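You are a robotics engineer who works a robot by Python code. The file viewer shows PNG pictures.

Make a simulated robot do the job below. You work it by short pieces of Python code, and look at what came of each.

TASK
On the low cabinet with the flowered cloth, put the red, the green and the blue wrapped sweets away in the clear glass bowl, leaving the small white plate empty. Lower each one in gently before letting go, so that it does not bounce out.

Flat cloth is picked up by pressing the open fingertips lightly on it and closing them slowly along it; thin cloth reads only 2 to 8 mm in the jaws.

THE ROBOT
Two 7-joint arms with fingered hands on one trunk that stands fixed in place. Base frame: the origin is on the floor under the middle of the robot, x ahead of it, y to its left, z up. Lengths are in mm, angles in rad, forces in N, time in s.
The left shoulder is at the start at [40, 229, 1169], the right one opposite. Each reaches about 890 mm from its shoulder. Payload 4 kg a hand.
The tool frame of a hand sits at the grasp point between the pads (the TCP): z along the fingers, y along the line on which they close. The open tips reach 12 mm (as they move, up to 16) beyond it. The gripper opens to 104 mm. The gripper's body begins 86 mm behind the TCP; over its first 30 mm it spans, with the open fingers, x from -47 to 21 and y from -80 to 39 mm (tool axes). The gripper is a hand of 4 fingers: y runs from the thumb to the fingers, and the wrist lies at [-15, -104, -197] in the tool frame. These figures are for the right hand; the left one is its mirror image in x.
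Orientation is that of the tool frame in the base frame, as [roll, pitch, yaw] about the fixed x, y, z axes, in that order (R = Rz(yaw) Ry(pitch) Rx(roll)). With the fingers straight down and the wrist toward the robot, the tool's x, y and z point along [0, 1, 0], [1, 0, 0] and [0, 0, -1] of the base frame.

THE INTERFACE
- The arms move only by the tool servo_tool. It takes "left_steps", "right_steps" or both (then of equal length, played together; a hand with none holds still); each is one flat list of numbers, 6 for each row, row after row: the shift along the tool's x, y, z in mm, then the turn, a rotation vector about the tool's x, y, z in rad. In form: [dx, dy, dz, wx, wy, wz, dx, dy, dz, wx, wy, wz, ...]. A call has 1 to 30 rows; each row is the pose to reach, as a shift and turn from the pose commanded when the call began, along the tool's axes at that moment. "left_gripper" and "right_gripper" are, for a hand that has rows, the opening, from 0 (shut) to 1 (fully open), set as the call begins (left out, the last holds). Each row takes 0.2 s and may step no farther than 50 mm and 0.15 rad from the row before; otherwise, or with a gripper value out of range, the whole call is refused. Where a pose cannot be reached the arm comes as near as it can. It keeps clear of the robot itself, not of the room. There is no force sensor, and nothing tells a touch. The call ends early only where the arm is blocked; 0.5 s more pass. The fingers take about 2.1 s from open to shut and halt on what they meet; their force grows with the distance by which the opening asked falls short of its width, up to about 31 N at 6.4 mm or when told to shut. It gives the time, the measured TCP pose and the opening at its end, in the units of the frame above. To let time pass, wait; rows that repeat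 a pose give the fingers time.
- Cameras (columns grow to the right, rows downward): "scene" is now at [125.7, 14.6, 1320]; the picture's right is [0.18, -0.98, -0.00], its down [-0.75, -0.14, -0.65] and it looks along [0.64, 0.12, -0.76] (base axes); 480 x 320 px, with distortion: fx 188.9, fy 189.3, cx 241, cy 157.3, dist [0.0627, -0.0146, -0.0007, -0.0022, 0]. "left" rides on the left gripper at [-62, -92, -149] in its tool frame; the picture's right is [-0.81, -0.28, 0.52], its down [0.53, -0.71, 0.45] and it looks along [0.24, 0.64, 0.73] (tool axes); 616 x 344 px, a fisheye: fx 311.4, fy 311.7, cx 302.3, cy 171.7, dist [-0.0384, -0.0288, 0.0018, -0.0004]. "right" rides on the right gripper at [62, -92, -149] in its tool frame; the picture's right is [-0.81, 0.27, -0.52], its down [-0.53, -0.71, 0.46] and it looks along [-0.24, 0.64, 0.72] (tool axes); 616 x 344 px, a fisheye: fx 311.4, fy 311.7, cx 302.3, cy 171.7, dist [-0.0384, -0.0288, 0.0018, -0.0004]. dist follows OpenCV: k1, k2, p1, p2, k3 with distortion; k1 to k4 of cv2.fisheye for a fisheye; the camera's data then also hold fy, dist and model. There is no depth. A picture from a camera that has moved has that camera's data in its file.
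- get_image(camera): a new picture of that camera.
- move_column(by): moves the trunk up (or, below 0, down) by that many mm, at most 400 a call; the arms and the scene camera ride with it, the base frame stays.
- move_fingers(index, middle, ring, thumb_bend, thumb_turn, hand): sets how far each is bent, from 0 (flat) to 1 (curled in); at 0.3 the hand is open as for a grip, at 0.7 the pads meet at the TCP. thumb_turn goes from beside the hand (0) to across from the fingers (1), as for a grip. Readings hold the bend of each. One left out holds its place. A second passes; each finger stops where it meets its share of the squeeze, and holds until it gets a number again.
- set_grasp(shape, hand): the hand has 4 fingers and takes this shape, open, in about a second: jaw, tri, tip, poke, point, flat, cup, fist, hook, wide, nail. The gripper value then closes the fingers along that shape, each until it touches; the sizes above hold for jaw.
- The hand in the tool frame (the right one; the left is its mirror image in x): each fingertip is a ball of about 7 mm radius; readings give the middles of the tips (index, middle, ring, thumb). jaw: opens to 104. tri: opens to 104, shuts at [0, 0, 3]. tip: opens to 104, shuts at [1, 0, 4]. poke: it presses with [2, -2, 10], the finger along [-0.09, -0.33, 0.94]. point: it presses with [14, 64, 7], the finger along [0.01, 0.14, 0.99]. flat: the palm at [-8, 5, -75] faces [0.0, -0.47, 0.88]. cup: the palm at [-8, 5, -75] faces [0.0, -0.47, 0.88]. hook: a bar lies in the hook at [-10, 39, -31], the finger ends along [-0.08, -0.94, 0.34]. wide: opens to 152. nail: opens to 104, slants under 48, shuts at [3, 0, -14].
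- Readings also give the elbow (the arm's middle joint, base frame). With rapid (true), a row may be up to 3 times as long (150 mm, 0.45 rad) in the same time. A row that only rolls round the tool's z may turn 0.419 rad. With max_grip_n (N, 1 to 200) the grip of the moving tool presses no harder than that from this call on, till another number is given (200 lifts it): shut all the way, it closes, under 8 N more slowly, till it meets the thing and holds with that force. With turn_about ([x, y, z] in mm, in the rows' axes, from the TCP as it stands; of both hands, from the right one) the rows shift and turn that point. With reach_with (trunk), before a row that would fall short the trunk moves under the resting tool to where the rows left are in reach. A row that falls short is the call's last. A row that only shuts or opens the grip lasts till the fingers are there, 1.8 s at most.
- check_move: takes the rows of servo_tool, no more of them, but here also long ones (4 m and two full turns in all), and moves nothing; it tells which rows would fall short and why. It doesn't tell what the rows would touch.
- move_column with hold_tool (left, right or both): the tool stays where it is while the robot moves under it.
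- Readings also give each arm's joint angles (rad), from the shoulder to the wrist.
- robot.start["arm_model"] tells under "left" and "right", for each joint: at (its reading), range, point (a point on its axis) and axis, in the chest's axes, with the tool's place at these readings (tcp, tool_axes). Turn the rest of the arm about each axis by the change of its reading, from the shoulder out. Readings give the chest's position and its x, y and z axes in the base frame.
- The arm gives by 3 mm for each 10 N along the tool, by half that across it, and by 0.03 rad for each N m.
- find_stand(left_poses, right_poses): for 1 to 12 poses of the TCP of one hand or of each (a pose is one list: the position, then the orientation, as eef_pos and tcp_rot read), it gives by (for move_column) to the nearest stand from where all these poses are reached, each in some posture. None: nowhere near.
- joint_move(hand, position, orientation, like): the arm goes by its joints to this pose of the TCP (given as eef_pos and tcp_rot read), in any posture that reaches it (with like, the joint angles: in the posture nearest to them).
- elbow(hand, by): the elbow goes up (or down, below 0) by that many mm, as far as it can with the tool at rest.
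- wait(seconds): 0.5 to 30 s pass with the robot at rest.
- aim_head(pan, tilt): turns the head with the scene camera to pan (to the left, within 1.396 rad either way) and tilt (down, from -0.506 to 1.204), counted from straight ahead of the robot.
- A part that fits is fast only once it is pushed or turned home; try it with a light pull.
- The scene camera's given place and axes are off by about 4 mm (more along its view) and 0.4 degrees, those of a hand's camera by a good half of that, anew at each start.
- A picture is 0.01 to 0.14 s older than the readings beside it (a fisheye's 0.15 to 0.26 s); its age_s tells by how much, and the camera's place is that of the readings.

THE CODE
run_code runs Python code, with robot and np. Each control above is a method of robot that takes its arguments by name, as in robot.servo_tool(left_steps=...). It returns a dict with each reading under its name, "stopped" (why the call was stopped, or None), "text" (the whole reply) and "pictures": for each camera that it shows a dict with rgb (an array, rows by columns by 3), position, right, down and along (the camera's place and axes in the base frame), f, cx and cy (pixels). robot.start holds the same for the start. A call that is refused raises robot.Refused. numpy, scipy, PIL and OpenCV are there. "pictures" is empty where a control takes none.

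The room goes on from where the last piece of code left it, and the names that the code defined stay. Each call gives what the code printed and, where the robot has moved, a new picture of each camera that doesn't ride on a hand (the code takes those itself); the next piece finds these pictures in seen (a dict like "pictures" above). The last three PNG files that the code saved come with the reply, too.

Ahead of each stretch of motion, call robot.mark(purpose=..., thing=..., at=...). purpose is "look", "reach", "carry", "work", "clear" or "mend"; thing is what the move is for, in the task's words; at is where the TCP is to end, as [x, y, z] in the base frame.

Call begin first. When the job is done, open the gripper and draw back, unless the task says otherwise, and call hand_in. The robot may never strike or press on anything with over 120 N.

Request:
begin()

```text
The code runs in /workdir/runs/start0.
time_s: 0.0
left_eef_pos: [449.2, 248.9, 1227.6]
left_tcp_rot: [3.141, -0.001, 1.573]
left_grip_width: 103.8
left_shape: jaw
left_bend: [0.3, 0.3, 0.3, 0.3, 0.97]
left_fingertips: [[-6.3, 58.6, 3.3], [11.0, 58.7, 4.4], [28.5, 59.7, -0.1], [-0.2, -58.9, 1.9]]
left_joint angles: [1.908, 1.009, -1.08, 2.079, 1.522, -1.841, 1.021]
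left_elbow: [228.4, 505.3, 1251.7]
right_eef_pos: [598.3, -188.8, 1262.0]
right_tcp_rot: [-3.141, 0.002, 1.571]
right_grip_width: 103.5
right_shape: jaw
right_bend: [0.3, 0.3, 0.3, 0.3, 0.97]
right_fingertips: [[6.2, 58.4, 3.4], [-11.0, 59.3, 4.7], [-27.9, 59.4, -0.1], [-0.6, -59.2, 2.3]]
right_joint angles: [2.211, 0.661, -1.637, 1.497, -1.581, 1.494, -2.306]
right_elbow: [275.9, -417.9, 1341.3]
trunk travel left (down, up): [-375.0, 132.0]
chest position: [16.1, 0.4, 1168.7]
chest axes: [[0.9999, 0.0, -0.0136], [0.0, 1.0, 0.0], [0.0136, 0.0, 0.9999]]
head pan, tilt: [0.185, 0.848]
at 0 s; pictures: scene
```

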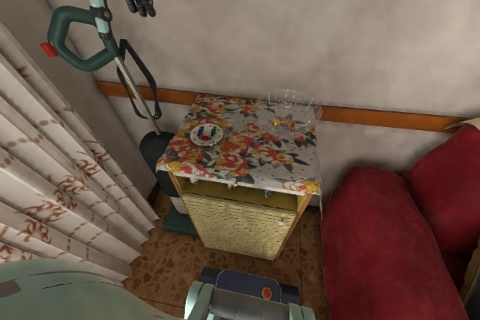

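```python
import cv2, json
from PIL import Image
print(robot.start.keys())
def save(p,name,scale=1,crop=None):
    im=p['rgb']
    if crop: im=im[crop[1]:crop[3],crop[0]:crop[2]]
    im=cv2.resize(np.ascontiguousarray(im),None,fx=scale,fy=scale,interpolation=cv2.INTER_CUBIC)
    Image.fromarray(im).save(name)
r=robot.get_image(camera='scene'); print(r['text'])
S0=r['pictures']['scene']; print({k:v for k,v in S0.items() if k!='rgb'})
save(S0,'s.png',6,(150,70,340,220))
r=robot.get_image(camera='left'); L0=r['pictures']['left']; print({k:v for k,v in L0.items() if k!='rgb'}); save(L0,'l.png',2)
r=robot.get_image(camera='right'); R0=r['pictures']['right']; print({k:v for k,v in R0.items() if k!='rgb'}); save(R0,'r.png',2)
print(robot.start['arm_model'])
```

```text
dict_keys(['stopped', 'text', 'time_s', 'left_eef_pos', 'left_tcp_rot', 'left_grip_width', 'left_shape', 'left_bend', 'left_fingertips', 'left_joint angles', 'left_elbow', 'right_eef_pos', 'right_tcp_rot', 'right_grip_width', 'right_shape', 'right_bend', 'right_fingertips', 'right_joint angles', 'right_elbow', 'trunk travel left (down, up)', 'chest position', 'chest axes', 'head pan, tilt', 'pictures', 'arm_model'])
taken
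{'position': array([ 125.7,   14.6, 1320. ]), 'right': array([ 0.184 , -0.9829, -0.0025]), 'down': array([-0.7463, -0.138 , -0.6511]), 'along': array([ 0.6397,  0.1217, -0.7589]), 'f': 188.9, 'cx': 241.0, 'cy': 157.3, 'fy': 189.3, 'dist': array([ 0.0627, -0.0146, -0.0007, -0.0022,  0.    ]), 'model': 'radial', 'age_s': 0.02}
{'position': array([ 356.2,  187. , 1375.9]), 'right': array([-0.2725, -0.8103, -0.5187]), 'down': array([-0.7147,  0.5314, -0.4548]), 'along': array([ 0.6442,  0.2468, -0.7239]), 'f': 311.4, 'cx': 302.3, 'cy': 171.7, 'fy': 311.7, 'dist': array([-0.0384, -0.0288,  0.0018, -0.0004]), 'model': 'fisheye', 'age_s': 0.178}
{'position': array([ 505.3, -127. , 1409.8]), 'right': array([ 0.2749, -0.8092,  0.5194]), 'down': array([-0.7125, -0.5341, -0.455 ]), 'along': array([ 0.6455, -0.2449, -0.7234]), 'f': 311.4, 'cx': 302.3, 'cy': 171.7, 'fy': 311.7, 'dist': array([-0.0384, -0.0288,  0.0018, -0.0004]), 'model': 'fisheye', 'age_s': 0.185}
{'left': {'at': [1.90695, 1.00915, -1.08071, 2.07834, 1.52228, -1.8415, 1.02102], 'range': [[-1.15192, 2.96706], [-0.40143, 2.56563], [-2.56563, 2.56563], [0.03491, 2.51327], [-2.86234, 2.86234], [-2.00713, 2.00713], [-3.00197, 3.00197]], 'point': [[24.1, 157.9, 0.7], [24.1, 228.9, 0.7], [75.8, 316.4, 19.6], [212.9, 506.2, 84.8], [257.3, 438.8, 152.6], [306.5, 262.4, 264.5], [340.7, 262.6, 221.4]], 'axis': [[0.0, -1.0, 0.0], [-0.3426, 0.0, 0.9395], [-0.5003, -0.8464, -0.1825], [0.6766, -0.2507, -0.6924], [-0.229, 0.822, -0.5214], [-0.6662, -0.5229, -0.5317], [-0.6226, -0.0025, 0.7825]], 'slides': [False, False, False, False, False, False, False], 'tcp': [416.1, 248.0, 70.0], 'tool_axes': [[-0.0019, 1.0, 0.0016], [0.9997, 0.0019, 0.0263], [0.0263, 0.0017, -0.9997]]}, 'right': {'at': [2.21203, 0.66183, -1.63677, 1.49819, -1.58057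, 1.494, -2.30488], 'range': [[-1.15192, 2.96706], [-0.40143, 2.56563], [-2.56563, 2.56563], [0.03491, 2.51327], [-2.86234, 2.86234], [-2.00713, 2.00713], [-3.00197, 3.00197]], 'point': [[24.1, -157.9, 0.7], [24.1, -228.9, 0.7], [88.8, -292.4, 50.3], [255.7, -416.7, 176.0], [331.1, -362.3, 225.7], [453.5, -203.5, 301.9], [487.8, -203.6, 258.9]], 'axis': [[0.0, -1.0, 0.0], [0.6091, 0.0, -0.7931], [0.6257, -0.6146, 0.4804], [-0.5756, 0.052, 0.8161], [0.5706, 0.7404, 0.3553], [-0.5801, 0.6696, -0.4638], [0.6233, -0.0016, -0.782]], 'slides': [False, False, False, False, False, False, False], 'tcp': [563.3, -188.9, 107.6], 'tool_axes': [[0.0007, 1.0, -0.0015], [0.9996, -0.0006, 0.0272], [0.0272, -0.0015, -0.9996]]}}
at 0 s; pictures: s.png, l.png, r.png
```

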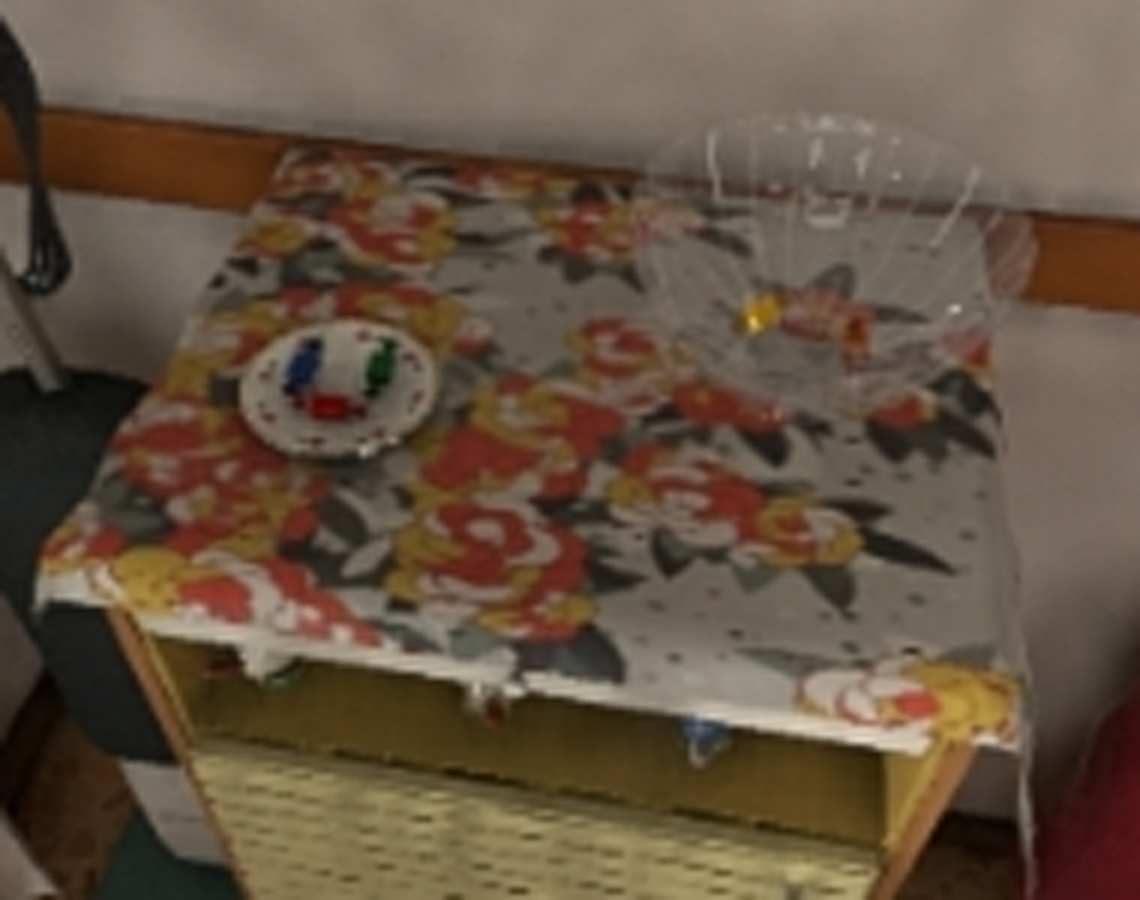

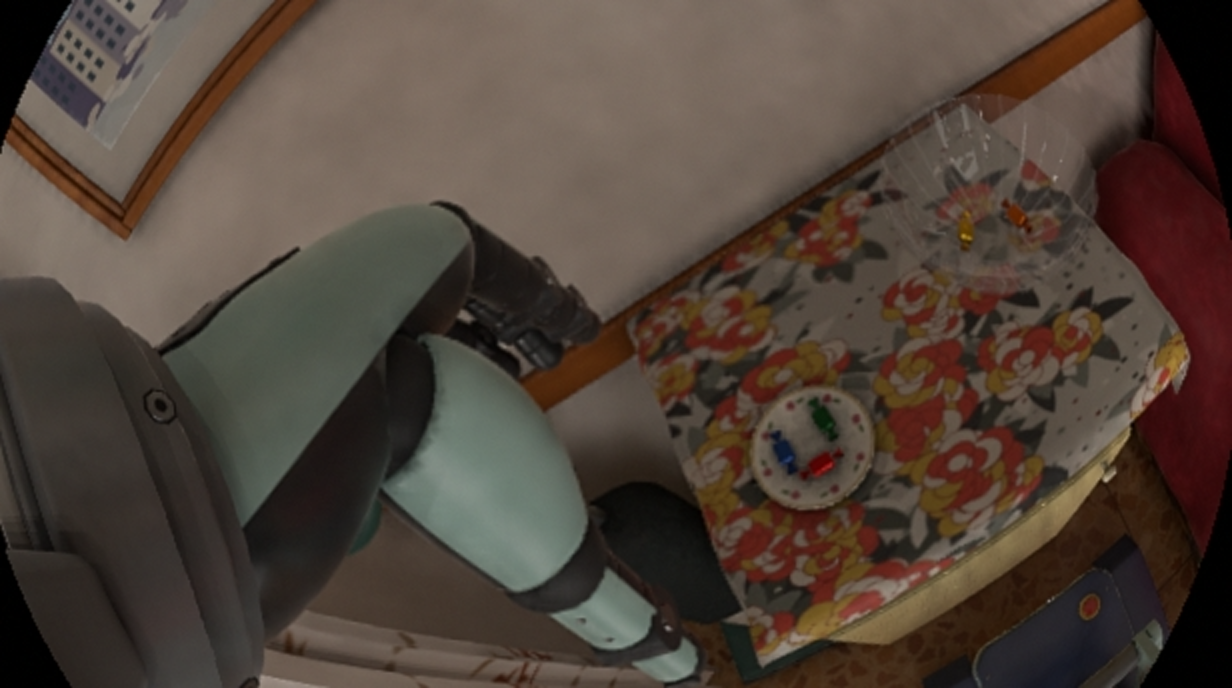

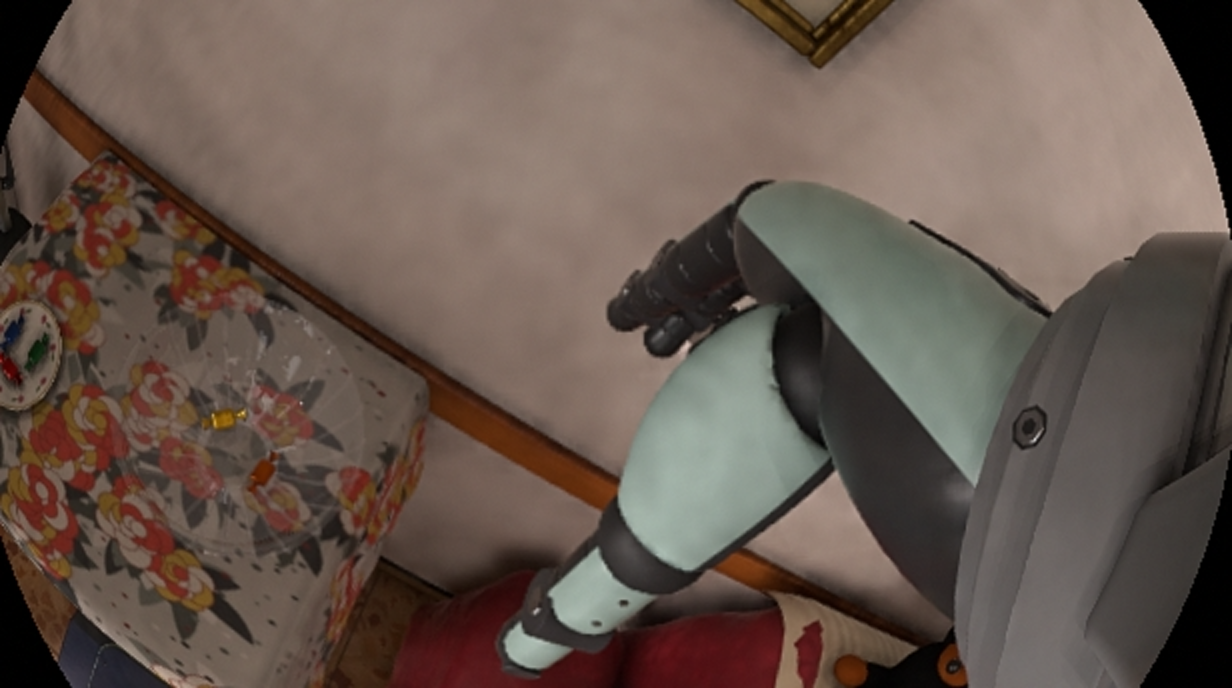

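```python
from scipy.spatial.transform import Rotation as Rot
def K(p): return np.array([[p['f'],0,p['cx']],[0,p['fy'],p['cy']],[0,0,1.]])
def Rc(p): 
    M=np.array([p['right'],p['down'],p['along']]).T
    u,s,vt=np.linalg.svd(M); return u@vt
def ray(p,uv):
    pt=np.array(uv,float).reshape(1,1,2)
    if p['model']=='fisheye':
        x=(uv[0]-p['cx'])/p['f']; y=(uv[1]-p['cy'])/p['fy']; td=np.hypot(x,y); k=p['dist']; t=td
        for i in range(30):
            t-= (t*(1+k[0]*t**2+k[1]*t**4+k[2]*t**6+k[3]*t**8)-td)/(1+3*k[0]*t**2+5*k[1]*t**4+7*k[2]*t**6+9*k[3]*t**8)
        d=np.array([x/td*np.sin(t),y/td*np.sin(t),np.cos(t)])
    else:
        n=cv2.undistortPoints(pt,K(p),p['dist']).ravel(); d=np.array([n[0],n[1],1.])
    d=Rc(p)@d; return d/np.linalg.norm(d)
def proj(p,X):
    X=np.atleast_2d(np.array(X,float)); c=(X-p['position'])@Rc(p)
    if p['model']=='fisheye':
        r=np.hypot(c[:,0],c[:,1]); t=np.arctan2(r,c[:,2]); k=p['dist']
        td=t*(1+k[0]*t**2+k[1]*t**4+k[2]*t**6+k[3]*t**8)
        return np.stack([p['cx']+p['f']*td*c[:,0]/r,p['cy']+p['fy']*td*c[:,1]/r],1)
    return cv2.projectPoints(c,np.zeros(3),np.zeros(3),K(p),p['dist'])[0].reshape(-1,2)
def tri(obs):
    A=np.zeros((3,3));b=np.zeros(3)
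    for p,uv in obs:
        d=ray(p,uv);M=np.eye(3)-np.outer(d,d);A+=M;b+=M@p['position']
    X=np.linalg.solve(A,b)
    return X.round(1),[ (proj(p,X)[0]-uv).round(1).tolist() for p,uv in obs]
def onz(p,uv,z):
    d=ray(p,uv);return p['position']+d*(z-p['position'][2])/d[2]
def zoom(p,name,crop,scale,gain=1.0,pts=None,step=10):
    im=p['rgb'][crop[1]:crop[3],crop[0]:crop[2]].astype(float)*gain
    im=cv2.resize(np.clip(im,0,255).astype(np.uint8),None,fx=scale,fy=scale,interpolation=cv2.INTER_CUBIC)
    f=lambda u,v:(int(round((u-crop[0]+.5)*scale-.5)),int(round((v-crop[1]+.5)*scale-.5)))
    for u in range((crop[0]//step+1)*step,crop[2],step):
        x,_=f(u,0);cv2.line(im,(x,0),(x,8),(0,255,255),1);cv2.putText(im,str(u),(x-12,20),0,.4,(0,255,255),1)
    for v in range((crop[1]//step+1)*step,crop[3],step):
        _,y=f(0,v);cv2.line(im,(0,y),(8,y),(0,255,255),1);cv2.putText(im,str(v),(10,y+4),0,.4,(0,255,255),1)
    if pts is not None:
        for u,v in proj(p,pts): cv2.circle(im,f(u,v),2,(0,255,255),-1)
    Image.fromarray(im).save(name)
def s2(u,v): return ((u+.5)/2-.5,(v+.5)/2-.5)
def s6(u,v): return (150+(u+.5)/6-.5,70+(v+.5)/6-.5)
print('blue',tri([(S0,s6(303,368)),(L0,s2(784,453)),(R0,s2(13,334))]))
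print('green',tri([(S0,s6(380,367)),(L0,s2(823,418)),(R0,s2(37,351))]))
print('red',tri([(S0,s6(328,406)),(L0,s2(821,465)),(R0,s2(10,370))]))
print('yellow',tri([(S0,s6(760,315)),(L0,s2(966,231)),(R0,s2(223,419))]))
print('orange',tri([(S0,s6(856,331)),(L0,s2(1017,215)),(R0,s2(263,472))]))
print('corner back left',tri([(S0,s6(290,150)),(L0,s2(629,322)),(R0,s2(108,153))]))
zoom(L0,'l.png',(360,180,450,270),10,1.5)
zoom(L0,'l2.png',(425,35,565,160),8,1.5)
zoom(R0,'r.png',(40,130,230,310),6,1.5)
```

```text
blue (array([575.8, 238.5, 890.7]), [[0.5, 0.5], [-0.8, -0.7], [-0.6, -0.1]])
green (array([583.7, 195.6, 892.7]), [[0.6, 0.2], [-1.2, -0.4], [-0.6, 0.4]])
red (array([548.1, 215.1, 891.1]), [[0.6, 0.5], [-0.7, -0.7], [-0.7, -0.3]])
yellow (array([651.4, -11. , 906.3]), [[0.7, 0.1], [-1.5, -0.4], [-0.9, 0.8]])
orange (array([631.6, -63.2, 914.4]), [[0.8, 1.1], [-1.5, -2.4], [-2.1, 0.0]])
corner back left (array([810.4, 325. , 875.1]), [[1.2, 0.6], [-1.1, 0.3], [-0.8, -0.7]])
at 0 s; pictures: l.png, l2.png, r.png
```

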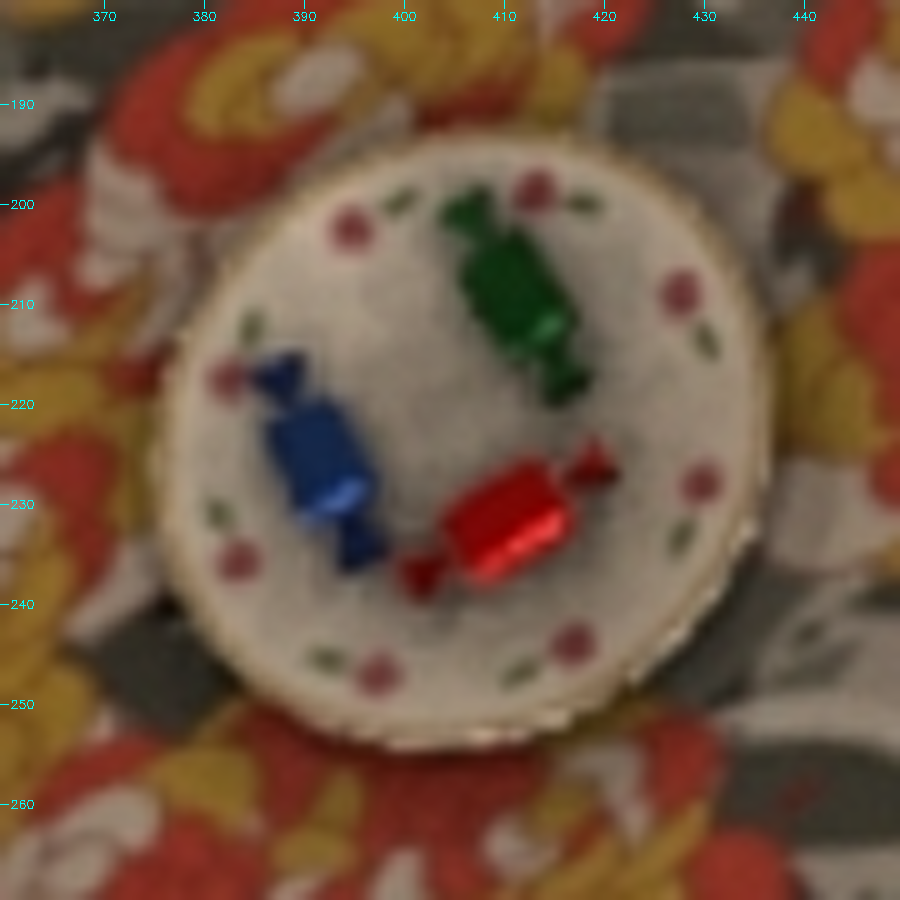

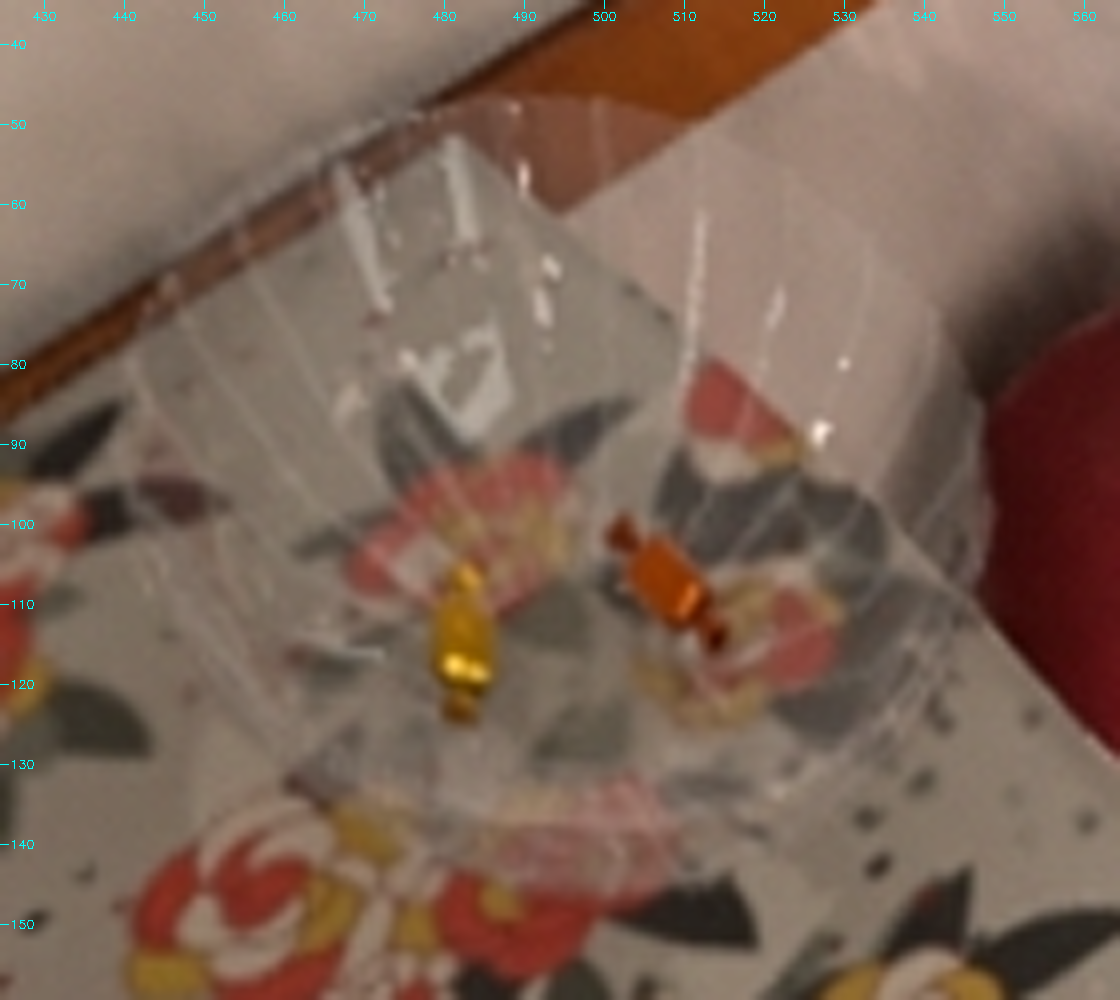

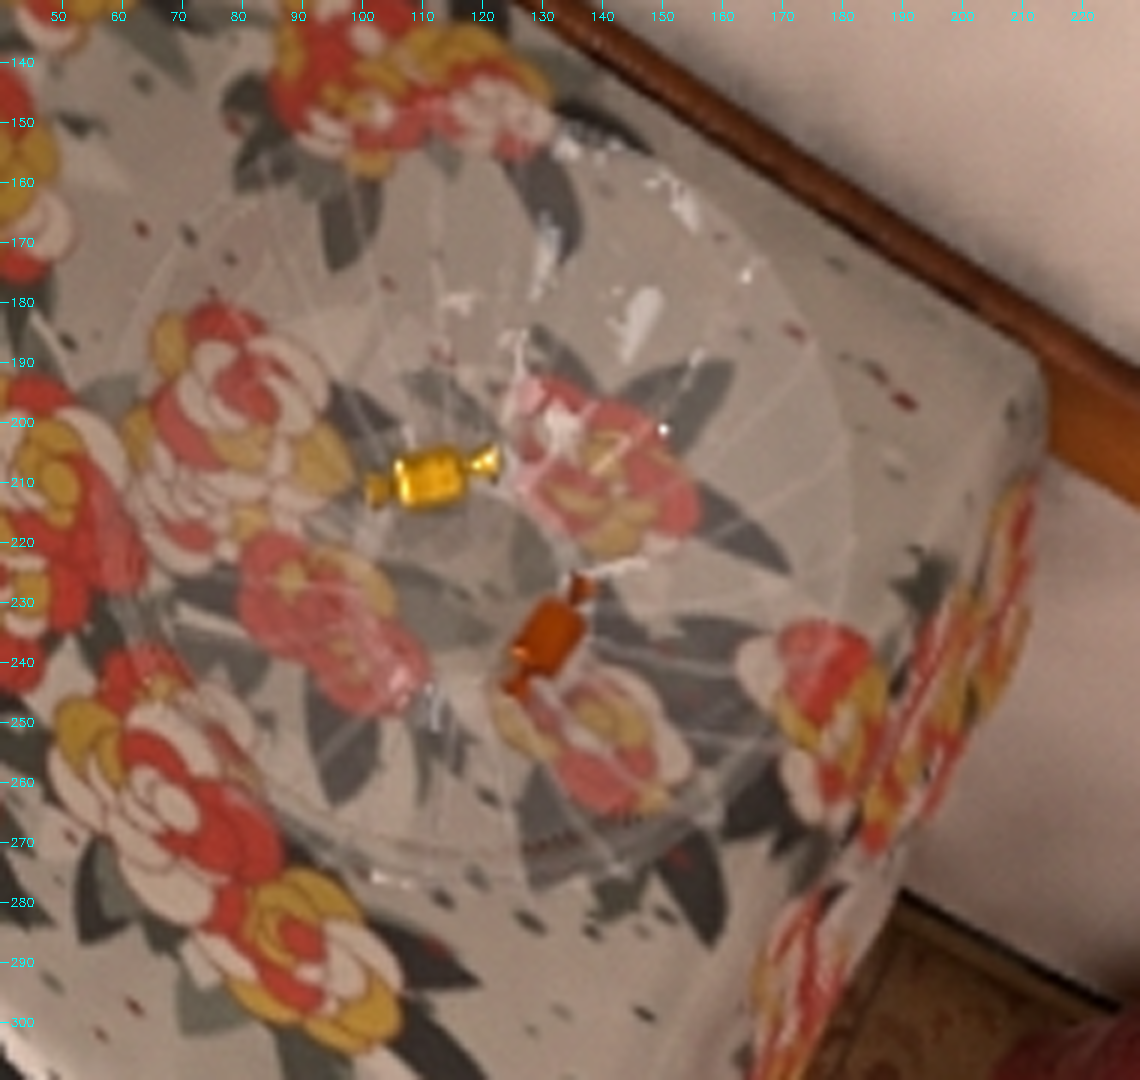

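```python
from scipy.optimize import least_squares
def zz(crop,scale): return lambda u,v:(crop[0]+(u+.5)/scale-.5,crop[1]+(v+.5)/scale-.5)
zl=zz((425,35),8); zr=zz((40,130),6)
rimL=[zl(*q) for q in [(530,93),(620,100),(700,130),(790,175),(870,235),(935,310),(980,400),(993,510),(975,590),(420,105),(330,150),(240,225),(165,290),(125,360)]]
rimR=[zr(*q) for q in [(640,160),(740,240),(800,320),(845,430),(853,520),(720,810),(620,870),(520,888),(400,880),(300,845),(115,370),(170,260),(240,190)]]
rimS=[s6(*q) for q in [(830,113),(720,130),(650,175),(635,230),(1030,280),(1035,240),(990,165),(910,125)]]
def fitcirc(obs,x0):
    def res(x):
        return np.array([np.hypot(*(onz(p,uv,x[2])[:2]-x[:2]))-x[3] for p,l in obs for uv in l])
    s=least_squares(res,x0);return s.x.round(1),s.fun.round(1)
bowl,e=fitcirc([(L0,rimL),(R0,rimR),(S0,rimS)],[640,-35,970,100]);print(bowl,e)
def circ(c,n=48): 
    a=np.linspace(0,2*np.pi,n,endpoint=False);return np.stack([c[0]+c[3]*np.cos(a),c[1]+c[3]*np.sin(a),c[2]+0*a],1)
zp=zz((360,180),10)
plL=[zp(*q) for q in [(490,128),(650,170),(745,280),(775,420),(740,560),(620,690),(450,750),(290,715),(185,600),(157,460),(200,300),(320,175)]]
plS=[s6(*q) for q in [(350,319),(420,342),(440,385),(400,440),(330,460),(265,442),(239,395),(275,338)]]
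plate,e=fitcirc([(L0,plL),(S0,plS)],[570,215,895,55]);print(plate,e)
# ortho-rectified images
def ortho(p,z,x=(380,850),y=(-200,380),s=2):
    xs=np.arange(x[1],x[0],-1/s);ys=np.arange(y[1],y[0],-1/s)
    Y,X=np.meshgrid(ys,xs);P=np.stack([X.ravel(),Y.ravel(),np.full(X.size,z)],1)
    uv=proj(p,P).astype(np.float32).reshape(X.shape+(2,))
    return cv2.remap(p['rgb'],uv[...,0],uv[...,1],cv2.INTER_CUBIC)
for z in range(865,900,3):
    a=ortho(L0,z,(460,720),(70,140),1).astype(float);b=ortho(R0,z,(460,720),(70,140),1).astype(float);c=ortho(S0,z,(460,720),(70,140),1).astype(float)
    f=lambda a,b:np.corrcoef((a[...,0]-a[...,2]).ravel(),(b[...,0]-b[...,2]).ravel())[0,1].round(3)
    print(z,f(a,b),f(a,c),f(b,c))
Image.fromarray(np.clip(ortho(L0,880)*1.5,0,255).astype(np.uint8)).save('o.png')
zoom(L0,'l2.png',(425,35,565,160),7,1.5,circ(bowl))
zoom(R0,'r.png',(40,130,230,310),5,1.5,circ(bowl))
```

```text
[633.6 -36.4 984.8  98.5] [-0.3  0.4 -2.1 -1.8 -0.2  1.7  3.4  3.6  3.  -0.5 -4.9 -7.8 -2.2  0.7
  2.7  2.4  2.7  2.9  1.9 -0.9 -1.6 -3.2 -3.  -1.4  0.  -0.1 -0.5  2.3
 -1.1  1.   3.  -1.7 -3.1  1.   3.7]
[564.6 214.3 894.4  55.3] [-0.2 -0.1 -0.6 -0.3  0.2 -0.6 -0.7 -0.8 -1.3 -1.3  0.1  0.8  1.  -0.8
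 -0.8  0.7  2.2  0.9 -0.4  2.2]
865 0.78 0.649 0.654
868 0.837 0.712 0.751
871 0.887 0.777 0.843
874 0.921 0.841 0.916
877 0.933 0.897 0.955
880 0.918 0.94 0.951
883 0.879 0.963 0.907
886 0.824 0.962 0.834
889 0.762 0.935 0.747
892 0.702 0.884 0.663
895 0.647 0.818 0.592
898 0.601 0.743 0.537
at 0 s; pictures: o.png, l2.png, r.png
```

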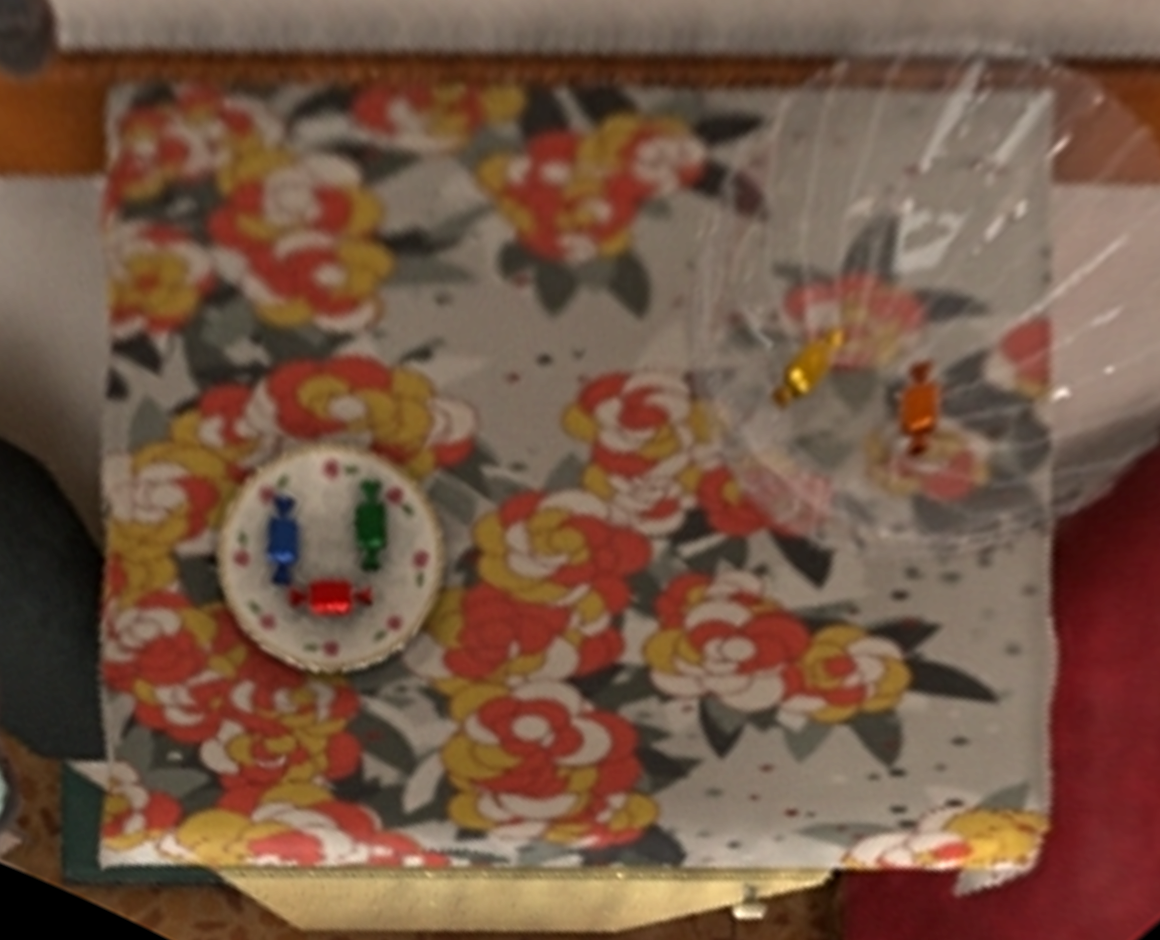

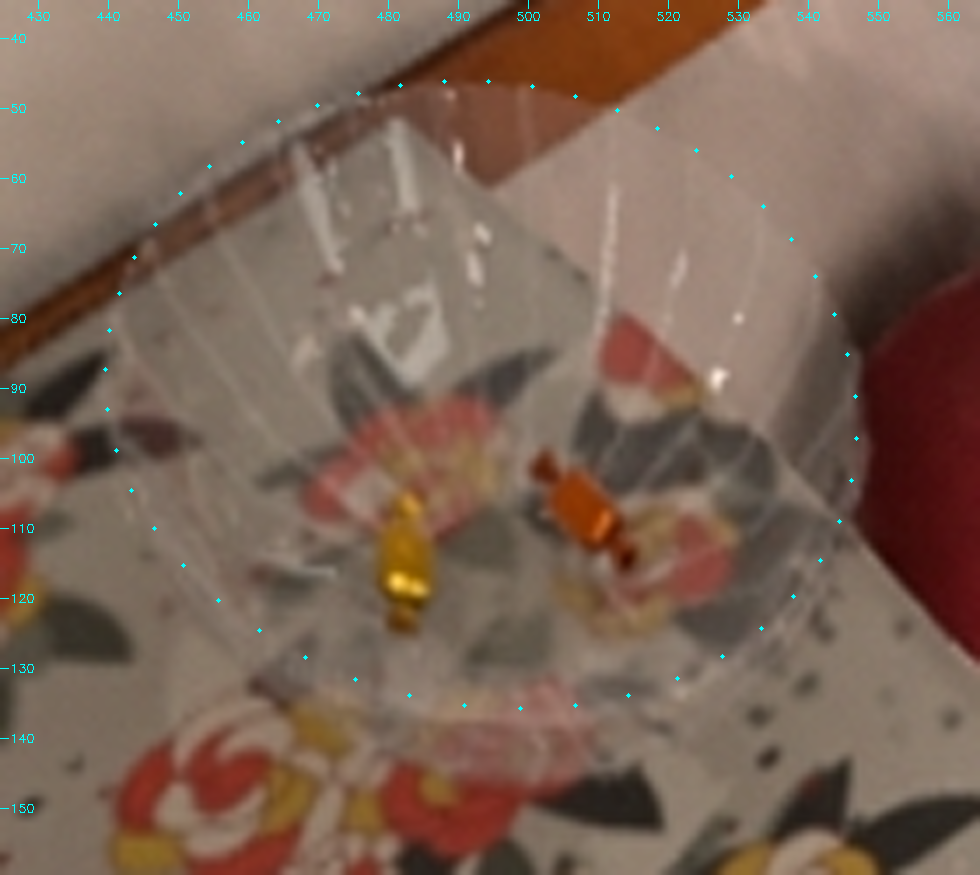

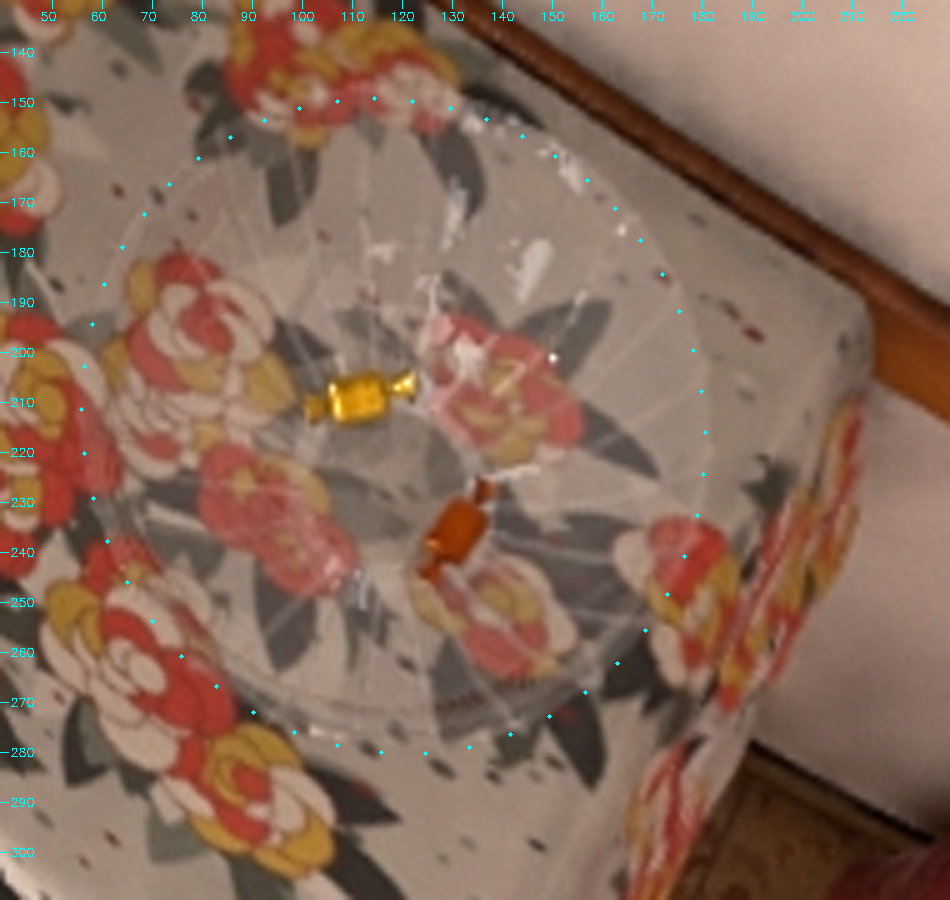

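```python
zoom(S0,'s.png',(0,0,240,240),4,1.4,step=20)
zoom(L0,'l.png',(130,200,420,344),4,1.6,step=20)
for nm,uv in [('body top',(158,135)),('pole',(118,60)),('handle',(70,40)),('handle top',(98,8)),('red btn',(48,48))]:
    print(nm,[onz(S0,uv,z).round() for z in (600,800,1000,1100,1200)])
print(tri([(S0,(152,140)),(L0,s2(640,520))]))
for pose in ([548,215,893,np.pi,0,np.pi/2],[584,196,893,np.pi,0,0],[576,238,893,np.pi,0,0],[634,-36,910,np.pi,0,0],[634,-36,910,np.pi,0,np.pi/2],[634,-36,1030,np.pi,0,np.pi/4]):
    print(robot.find_stand(left_poses=[pose])['text'])
```

```text
body top [array([808., 609., 600.]), array([619., 444., 800.]), array([ 429.,  279., 1000.]), array([ 334.,  196., 1100.]), array([ 239.,  114., 1200.])]
pole [array([1605., 1348.,  600.]), array([1194.,  978.,  800.]), array([ 783.,  607., 1000.]), array([ 578.,  422., 1100.]), array([ 372.,  237., 1200.])]
handle [array([1893., 2019.,  600.]), array([1402., 1462.,  800.]), array([ 911.,  906., 1000.]), array([ 666.,  627., 1100.]), array([ 420.,  349., 1200.])]
handle top [array([2961., 2484.,  600.]), array([2173., 1798.,  800.]), array([1386., 1112., 1000.]), array([ 992.,  769., 1100.]), array([ 598.,  426., 1200.])]
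red btn [array([1681., 2058.,  600.]), array([1249., 1491.,  800.]), array([ 817.,  923., 1000.]), array([ 601.,  639., 1100.]), array([ 385.,  355., 1200.])]
(array([607.3, 434.3, 802.3]), [[6.8, -3.2], [-4.0, 11.8]])
by: 0.0
by: 0.0
by: 0.0
by: None
by: 0.0
by: 0.0
at 0 s; pictures: scene, s.png, l.png
```

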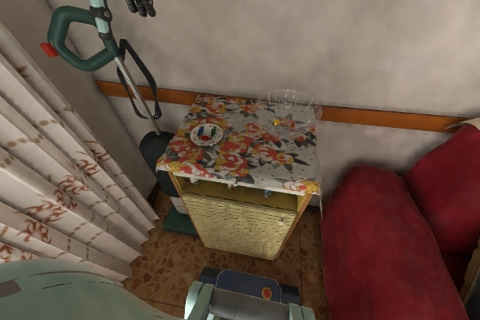

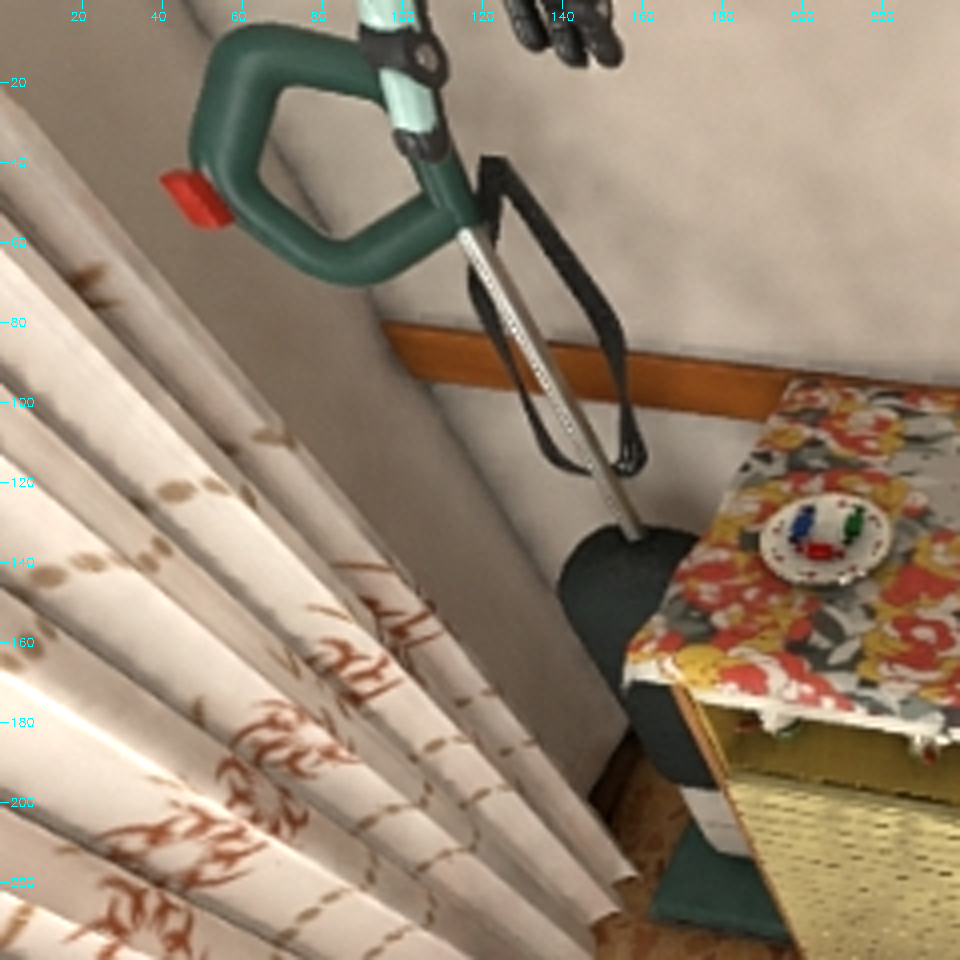

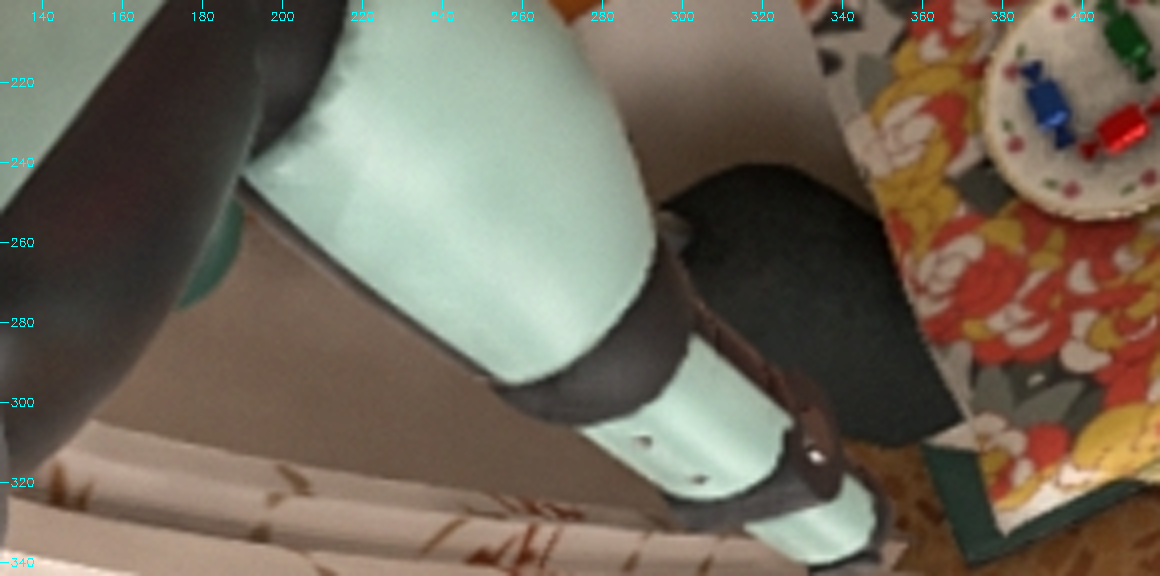

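```python
d=ray(L0,(186,262))
pts=np.array([L0['position']+d*t for t in range(300,700,25)])
for P in pts: print(P.round(),proj(S0,P).round())
print('pole foot',tri([(S0,(159,134)),(L0,(297,257))]))
AM=robot.start['arm_model']
def fk(side,q,ch=None):
    m=AM[side];ch=ch or robot.start
    pts=[np.array(p,float) for p in m['point']]+[np.array(m['tcp'],float)]
    ax=[np.array(a,float) for a in m['axis']];T=np.array(m['tool_axes']).T
    for i in range(7):
        R=Rot.from_rotvec(ax[i]/np.linalg.norm(ax[i])*(q[i]-m['at'][i])).as_matrix()
        for j in range(i+1,8): pts[j]=pts[i]+R@(pts[j]-pts[i])
        for j in range(i+1,7): ax[j]=R@ax[j]
        T=R@T
    C=np.array(ch['chest axes']).T;c=np.array(ch['chest position'])
    return np.array([c+C@p for p in pts]),C@T
print(fk('left',robot.start['left_joint angles'])[0].round())
def RY(yaw): return Rot.from_euler('xyz',[np.pi,0,yaw]).as_matrix()
def ik(side,P,R,q0):
    rg=np.array(AM[side]['range']);q0=np.array(q0)
    def res(q):
        p,T=fk(side,q);return np.r_[(p[-1]-P),300*Rot.from_matrix(T@R.T).as_rotvec(),2*(q-q0)]
    s=least_squares(res,np.clip(q0,rg[:,0]+.02,rg[:,1]-.02),bounds=(rg[:,0]+.01,rg[:,1]-.01));return s.x,np.linalg.norm(s.fun[:6])
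for side in ('left','right'):
  for P,yaw in [((548,215,893),np.pi/2),((584,196,893),0),((576,238,893),0),((584,196,893),np.pi),((576,238,893),np.pi),((634,-36,910),np.pi/2),((634,-36,910),np.pi/4),((634,-36,910),0),((634,-36,910),np.pi)]:
    q,e=ik(side,np.array(P),RY(yaw),robot.start[side+'_joint angles']);p,_=fk(side,q)
    print(side,P,round(yaw,2),q.round(2),round(e,1),'elbow',p[3].round(),'wrist',p[5].round())
```

```text
[ 497.  386. 1201.] [[82. 23.]]
[ 509.  403. 1187.] [[84. 29.]]
[ 521.  419. 1172.] [[85. 35.]]
[ 532.  436. 1157.] [[86. 40.]]
[ 544.  452. 1143.] [[87. 45.]]
[ 556.  469. 1128.] [[88. 49.]]
[ 568.  485. 1114.] [[89. 53.]]
[ 579.  502. 1099.] [[90. 57.]]
[ 591.  519. 1085.] [[90. 60.]]
[ 603.  535. 1070.] [[91. 63.]]
[ 615.  552. 1055.] [[92. 66.]]
[ 626.  568. 1041.] [[92. 69.]]
[ 638.  585. 1026.] [[93. 71.]]
[ 650.  601. 1012.] [[93. 74.]]
[662. 618. 997.] [[94. 76.]]
[673. 635. 983.] [[94. 78.]]
pole foot (array([704.9, 509.2, 717.4]), [[0.4, -0.1], [-0.3, 0.6]])
[[  40.  158. 1169.]
 [  40.  229. 1169.]
 [  92.  317. 1187.]
 [ 230.  507. 1251.]
 [ 275.  439. 1318.]
 [ 326.  263. 1429.]
 [ 359.  263. 1386.]
 [ 433.  248. 1234.]]
left (548, 215, 893) 1.57 [ 1.28  0.93 -1.44  1.99  0.78 -1.24  1.16] 0.0 elbow [ 261.  488. 1106.] wrist [ 444.  230. 1090.]
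left (584, 196, 893) 0 [ 1.13  0.66 -1.02  1.26  1.73 -1.4  -1.1 ] 0.1 elbow [ 307.  420. 1060.] wrist [ 599.  300. 1090.]
left (576, 238, 893) 0 [ 1.11  0.74 -1.    1.27  1.76 -1.43 -1.17] 0.1 elbow [ 291.  442. 1062.] wrist [ 591.  342. 1090.]
left (584, 196, 893) 3.14 [ 1.44  0.39 -1.6   1.36  1.09 -2.    2.48] 0.0 elbow [ 367.  333. 1125.] wrist [ 569.   92. 1090.]
left (576, 238, 893) 3.14 [ 1.42  0.51 -1.57  1.45  1.05 -2.    2.45] 0.0 elbow [ 353.  370. 1122.] wrist [ 561.  134. 1090.]
left (634, -36, 910) 1.57 [ 1.42  0.17 -1.54  1.35  0.81 -1.32  1.26] 0.0 elbow [ 381.  259. 1119.] wrist [ 530.  -21. 1107.]
left (634, -36, 910) 0.79 [ 1.35  0.28 -1.4   1.29  1.19 -0.98  0.25] 0.0 elbow [ 373.  296. 1101.] wrist [ 571.   48. 1107.]
left (634, -36, 910) 0 [ 1.3   0.08 -1.11  0.79  1.6  -1.3  -1.  ] 0.1 elbow [ 377.  230. 1090.] wrist [ 649.   68. 1107.]
left (634, -36, 910) 3.14 [ 1.47 -0.39 -1.57  0.36  1.01 -1.88  2.26] 23.7 elbow [ 345.   70. 1137.] wrist [ 596. -123. 1111.]
right (548, 215, 893) 1.57 [ 1.61 -0.31 -1.89  1.11 -2.06  1.24 -1.54] 0.0 elbow [ 359.  -94. 1171.] wrist [ 444.  200. 1090.]
right (584, 196, 893) 0 [ 1.44 -0.39 -1.57  0.73 -2.01  1.9  -0.52] 94.6 elbow [ 344.  -69. 1129.] wrist [ 507.  202. 1107.]
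right (576, 238, 893) 0 [ 1.44 -0.39 -1.57  0.79 -1.98  1.88 -0.45] 120.9 elbow [ 345.  -69. 1129.] wrist [ 490.  212. 1110.]
right (584, 196, 893) 3.14 [ 1.77 -0.06 -2.15  1.39 -1.57  0.32 -2.99] 104.9 elbow [ 379. -183. 1221.] wrist [ 483.   76. 1072.]
right (576, 238, 893) 3.14 [ 1.73 -0.13 -2.09  1.31 -1.57  0.37 -2.99] 104.5 elbow [ 376. -157. 1208.] wrist [ 476.  113. 1074.]
right (634, -36, 910) 1.57 [ 1.62  0.35 -1.83  1.5  -2.15  1.13 -1.77] 0.0 elbow [ 374. -318. 1179.] wrist [ 530.  -51. 1107.]
right (634, -36, 910) 0.79 [ 1.66  0.09 -1.91  1.24 -1.98  1.53 -1.15] 0.0 elbow [ 385. -231. 1189.] wrist [ 550.   27. 1107.]
right (634, -36, 910) 0 [ 1.56 -0.24 -1.92  0.52 -1.75  1.83 -0.85] 0.1 elbow [ 368. -119. 1155.] wrist [ 619.   68. 1107.]
right (634, -36, 910) 3.14 [ 1.84  0.17 -2.56  1.05 -2.85 -0.81 -1.76] 54.9 elbow [ 377. -271. 1236.] wrist [ 632. -162. 1083.]
at 0 s; pictures: none, as the robot has not moved
```

```python
def pose(r,side='left'): return np.array(r[side+'_eef_pos'],float),Rot.from_euler('xyz',r[side+'_tcp_rot']).as_matrix()
def show(r):
    print('stopped',r['stopped'],'t',r['time_s'])
    for k in ('left_eef_pos','left_tcp_rot','left_grip_width','left_bend','left_fingertips','left_elbow','left_joint angles','chest position'): print(' ',k,r[k])
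robot.mark(purpose='reach',thing='red wrapped sweet',at=[548,215,893])
r=robot.set_grasp(shape='tip',hand='left');print(r['text'])
L1=robot.get_image(camera='left')['pictures']['left'];save(L1,'l.png',2)
```

```text
time_s: 0.9
left_eef_pos: [449.8, 248.0, 1225.4]
left_tcp_rot: [-3.14, -0.001, 1.573]
left_grip_width: 103.1
left_shape: tip
left_bend: [0.31, 0.9, 0.92, 0.3, 0.97]
left_fingertips: [[-2.0, 58.9, 3.3], [8.8, -2.9, -41.9], [25.3, -6.8, -51.0], [-0.2, -58.9, 1.9]]
left_joint angles: [1.906, 1.011, -1.08, 2.079, 1.522, -1.841, 1.021]
left_elbow: [227.5, 505.2, 1250.7]
right_eef_pos: [597.4, -188.1, 1260.3]
right_tcp_rot: [-3.141, 0.002, 1.571]
right_grip_width: 103.5
right_shape: jaw
right_bend: [0.3, 0.3, 0.3, 0.3, 0.97]
right_fingertips: [[6.2, 58.4, 3.4], [-11.0, 59.3, 4.7], [-27.9, 59.4, -0.1], [-0.6, -59.2, 2.3]]
right_joint angles: [2.211, 0.663, -1.637, 1.499, -1.581, 1.494, -2.306]
right_elbow: [275.9, -417.9, 1341.3]
trunk travel left (down, up): [-375.0, 132.0]
chest position: [16.0, 0.4, 1168.7]
chest axes: [[0.9999, 0.0, -0.0135], [0.0, 1.0, 0.0], [0.0135, 0.0, 0.9999]]
head pan, tilt: [0.185, 0.848]
at 1 s; pictures: scene, l.png
```

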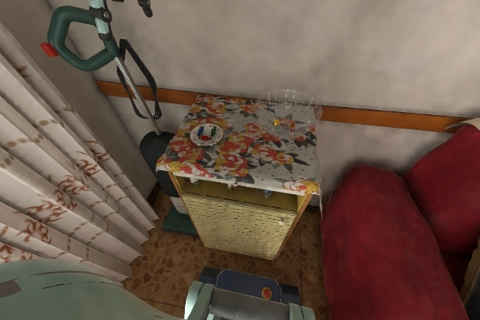

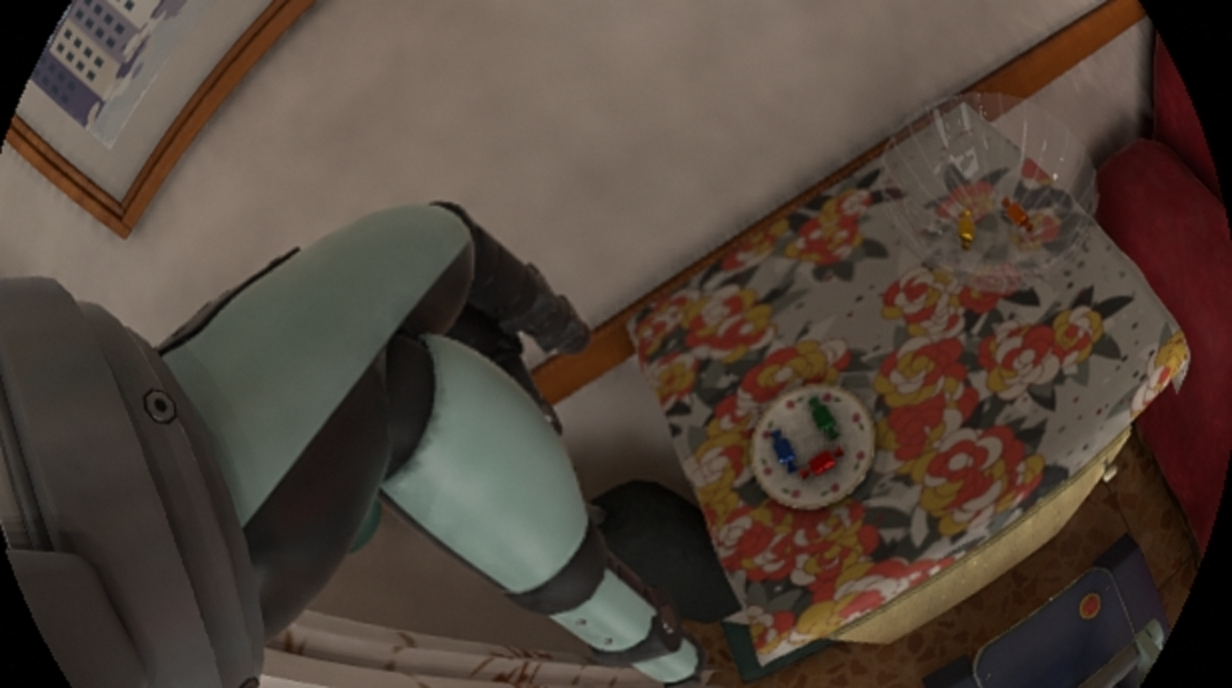

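```python
from scipy.spatial.transform import Slerp
state={'r':r}
def rows_for(poses):
    P0,R0_=pose(state['r']);out=[]
    for P,R in poses:
        out+=list(R0_.T@(np.array(P)-P0))+list(Rot.from_matrix(R0_.T@R).as_rotvec())
    return [float(round(x,4)) for x in out]
def ease(n): 
    t=np.arange(1,n+1)/n;return 0.5*(3*t**2-2*t**3)+0.5*(0.5-0.5*np.cos(np.pi*t))
def line(P,R,n):
    P0,Ra=pose(state['r']);sl=Slerp([0,1],Rot.from_matrix([Ra,R]))
    return [(P0+(np.array(P)-P0)*s,sl(min(s,1)).as_matrix()) for s in ease(n)]
def steps(poses):
    P0,Ra=pose(state['r']);o=[]
    for P,R in poses:
        o.append((round(float(np.linalg.norm(P-P0)),1),round(float(Rot.from_matrix(Ra.T@R).magnitude()),3)));P0,Ra=P,R
    return o
def go(poses,grip=None,**kw):
    a=dict(left_steps=rows_for(poses),**kw)
    if grip is not None:a['left_gripper']=grip
    r=robot.servo_tool(**a);state['r']=r;show(r);return r
def snap(cam='left'):
    return robot.get_image(camera=cam)['pictures'][cam]
path=line([548,215,965],RY(np.pi/2),11);print(steps(path))
print(robot.check_move(left_steps=rows_for(path))['text'])
r=go(path,grip=28/104)
L2=snap();save(L2,'l.png',2);print(L2['position'],L2['age_s'])
```

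```text
[(6.1, 0.0), (17.2, 0.0), (26.4, 0.0), (33.3, 0.0), (37.6, 0.0), (39.0, 0.0), (37.6, 0.0), (33.3, 0.0), (26.4, 0.0), (17.2, 0.0), (6.1, 0.0)]
every row is in reach
left fingertips at the last pose, as now bent (base frame): [[605.0, 214.0, 964.0], [542.0, 224.0, 1009.0], [539.0, 240.0, 1018.0], [488.0, 215.0, 965.0]]
stopped None t 4.1
  left_eef_pos [548.1, 214.8, 967.5]
  left_tcp_rot [-3.14, -0.001, 1.573]
  left_grip_width 29.1
  left_bend [0.59, 0.93, 0.95, 0.59, 1.0]
  left_fingertips [[0.3, 20.4, 4.3], [9.1, -3.9, -47.4], [25.3, -6.8, -54.7], [-0.6, -21.5, 3.0]]
  left_elbow [256.3, 496.5, 1141.1]
  left_joint angles [1.419, 0.97, -1.375, 2.082, 0.939, -1.379, 1.131]
  chest position [15.6, 0.4, 1167.7]
[ 455.2  154.2 1116. ] 0.177
at 4 s; pictures: scene, l.png
```

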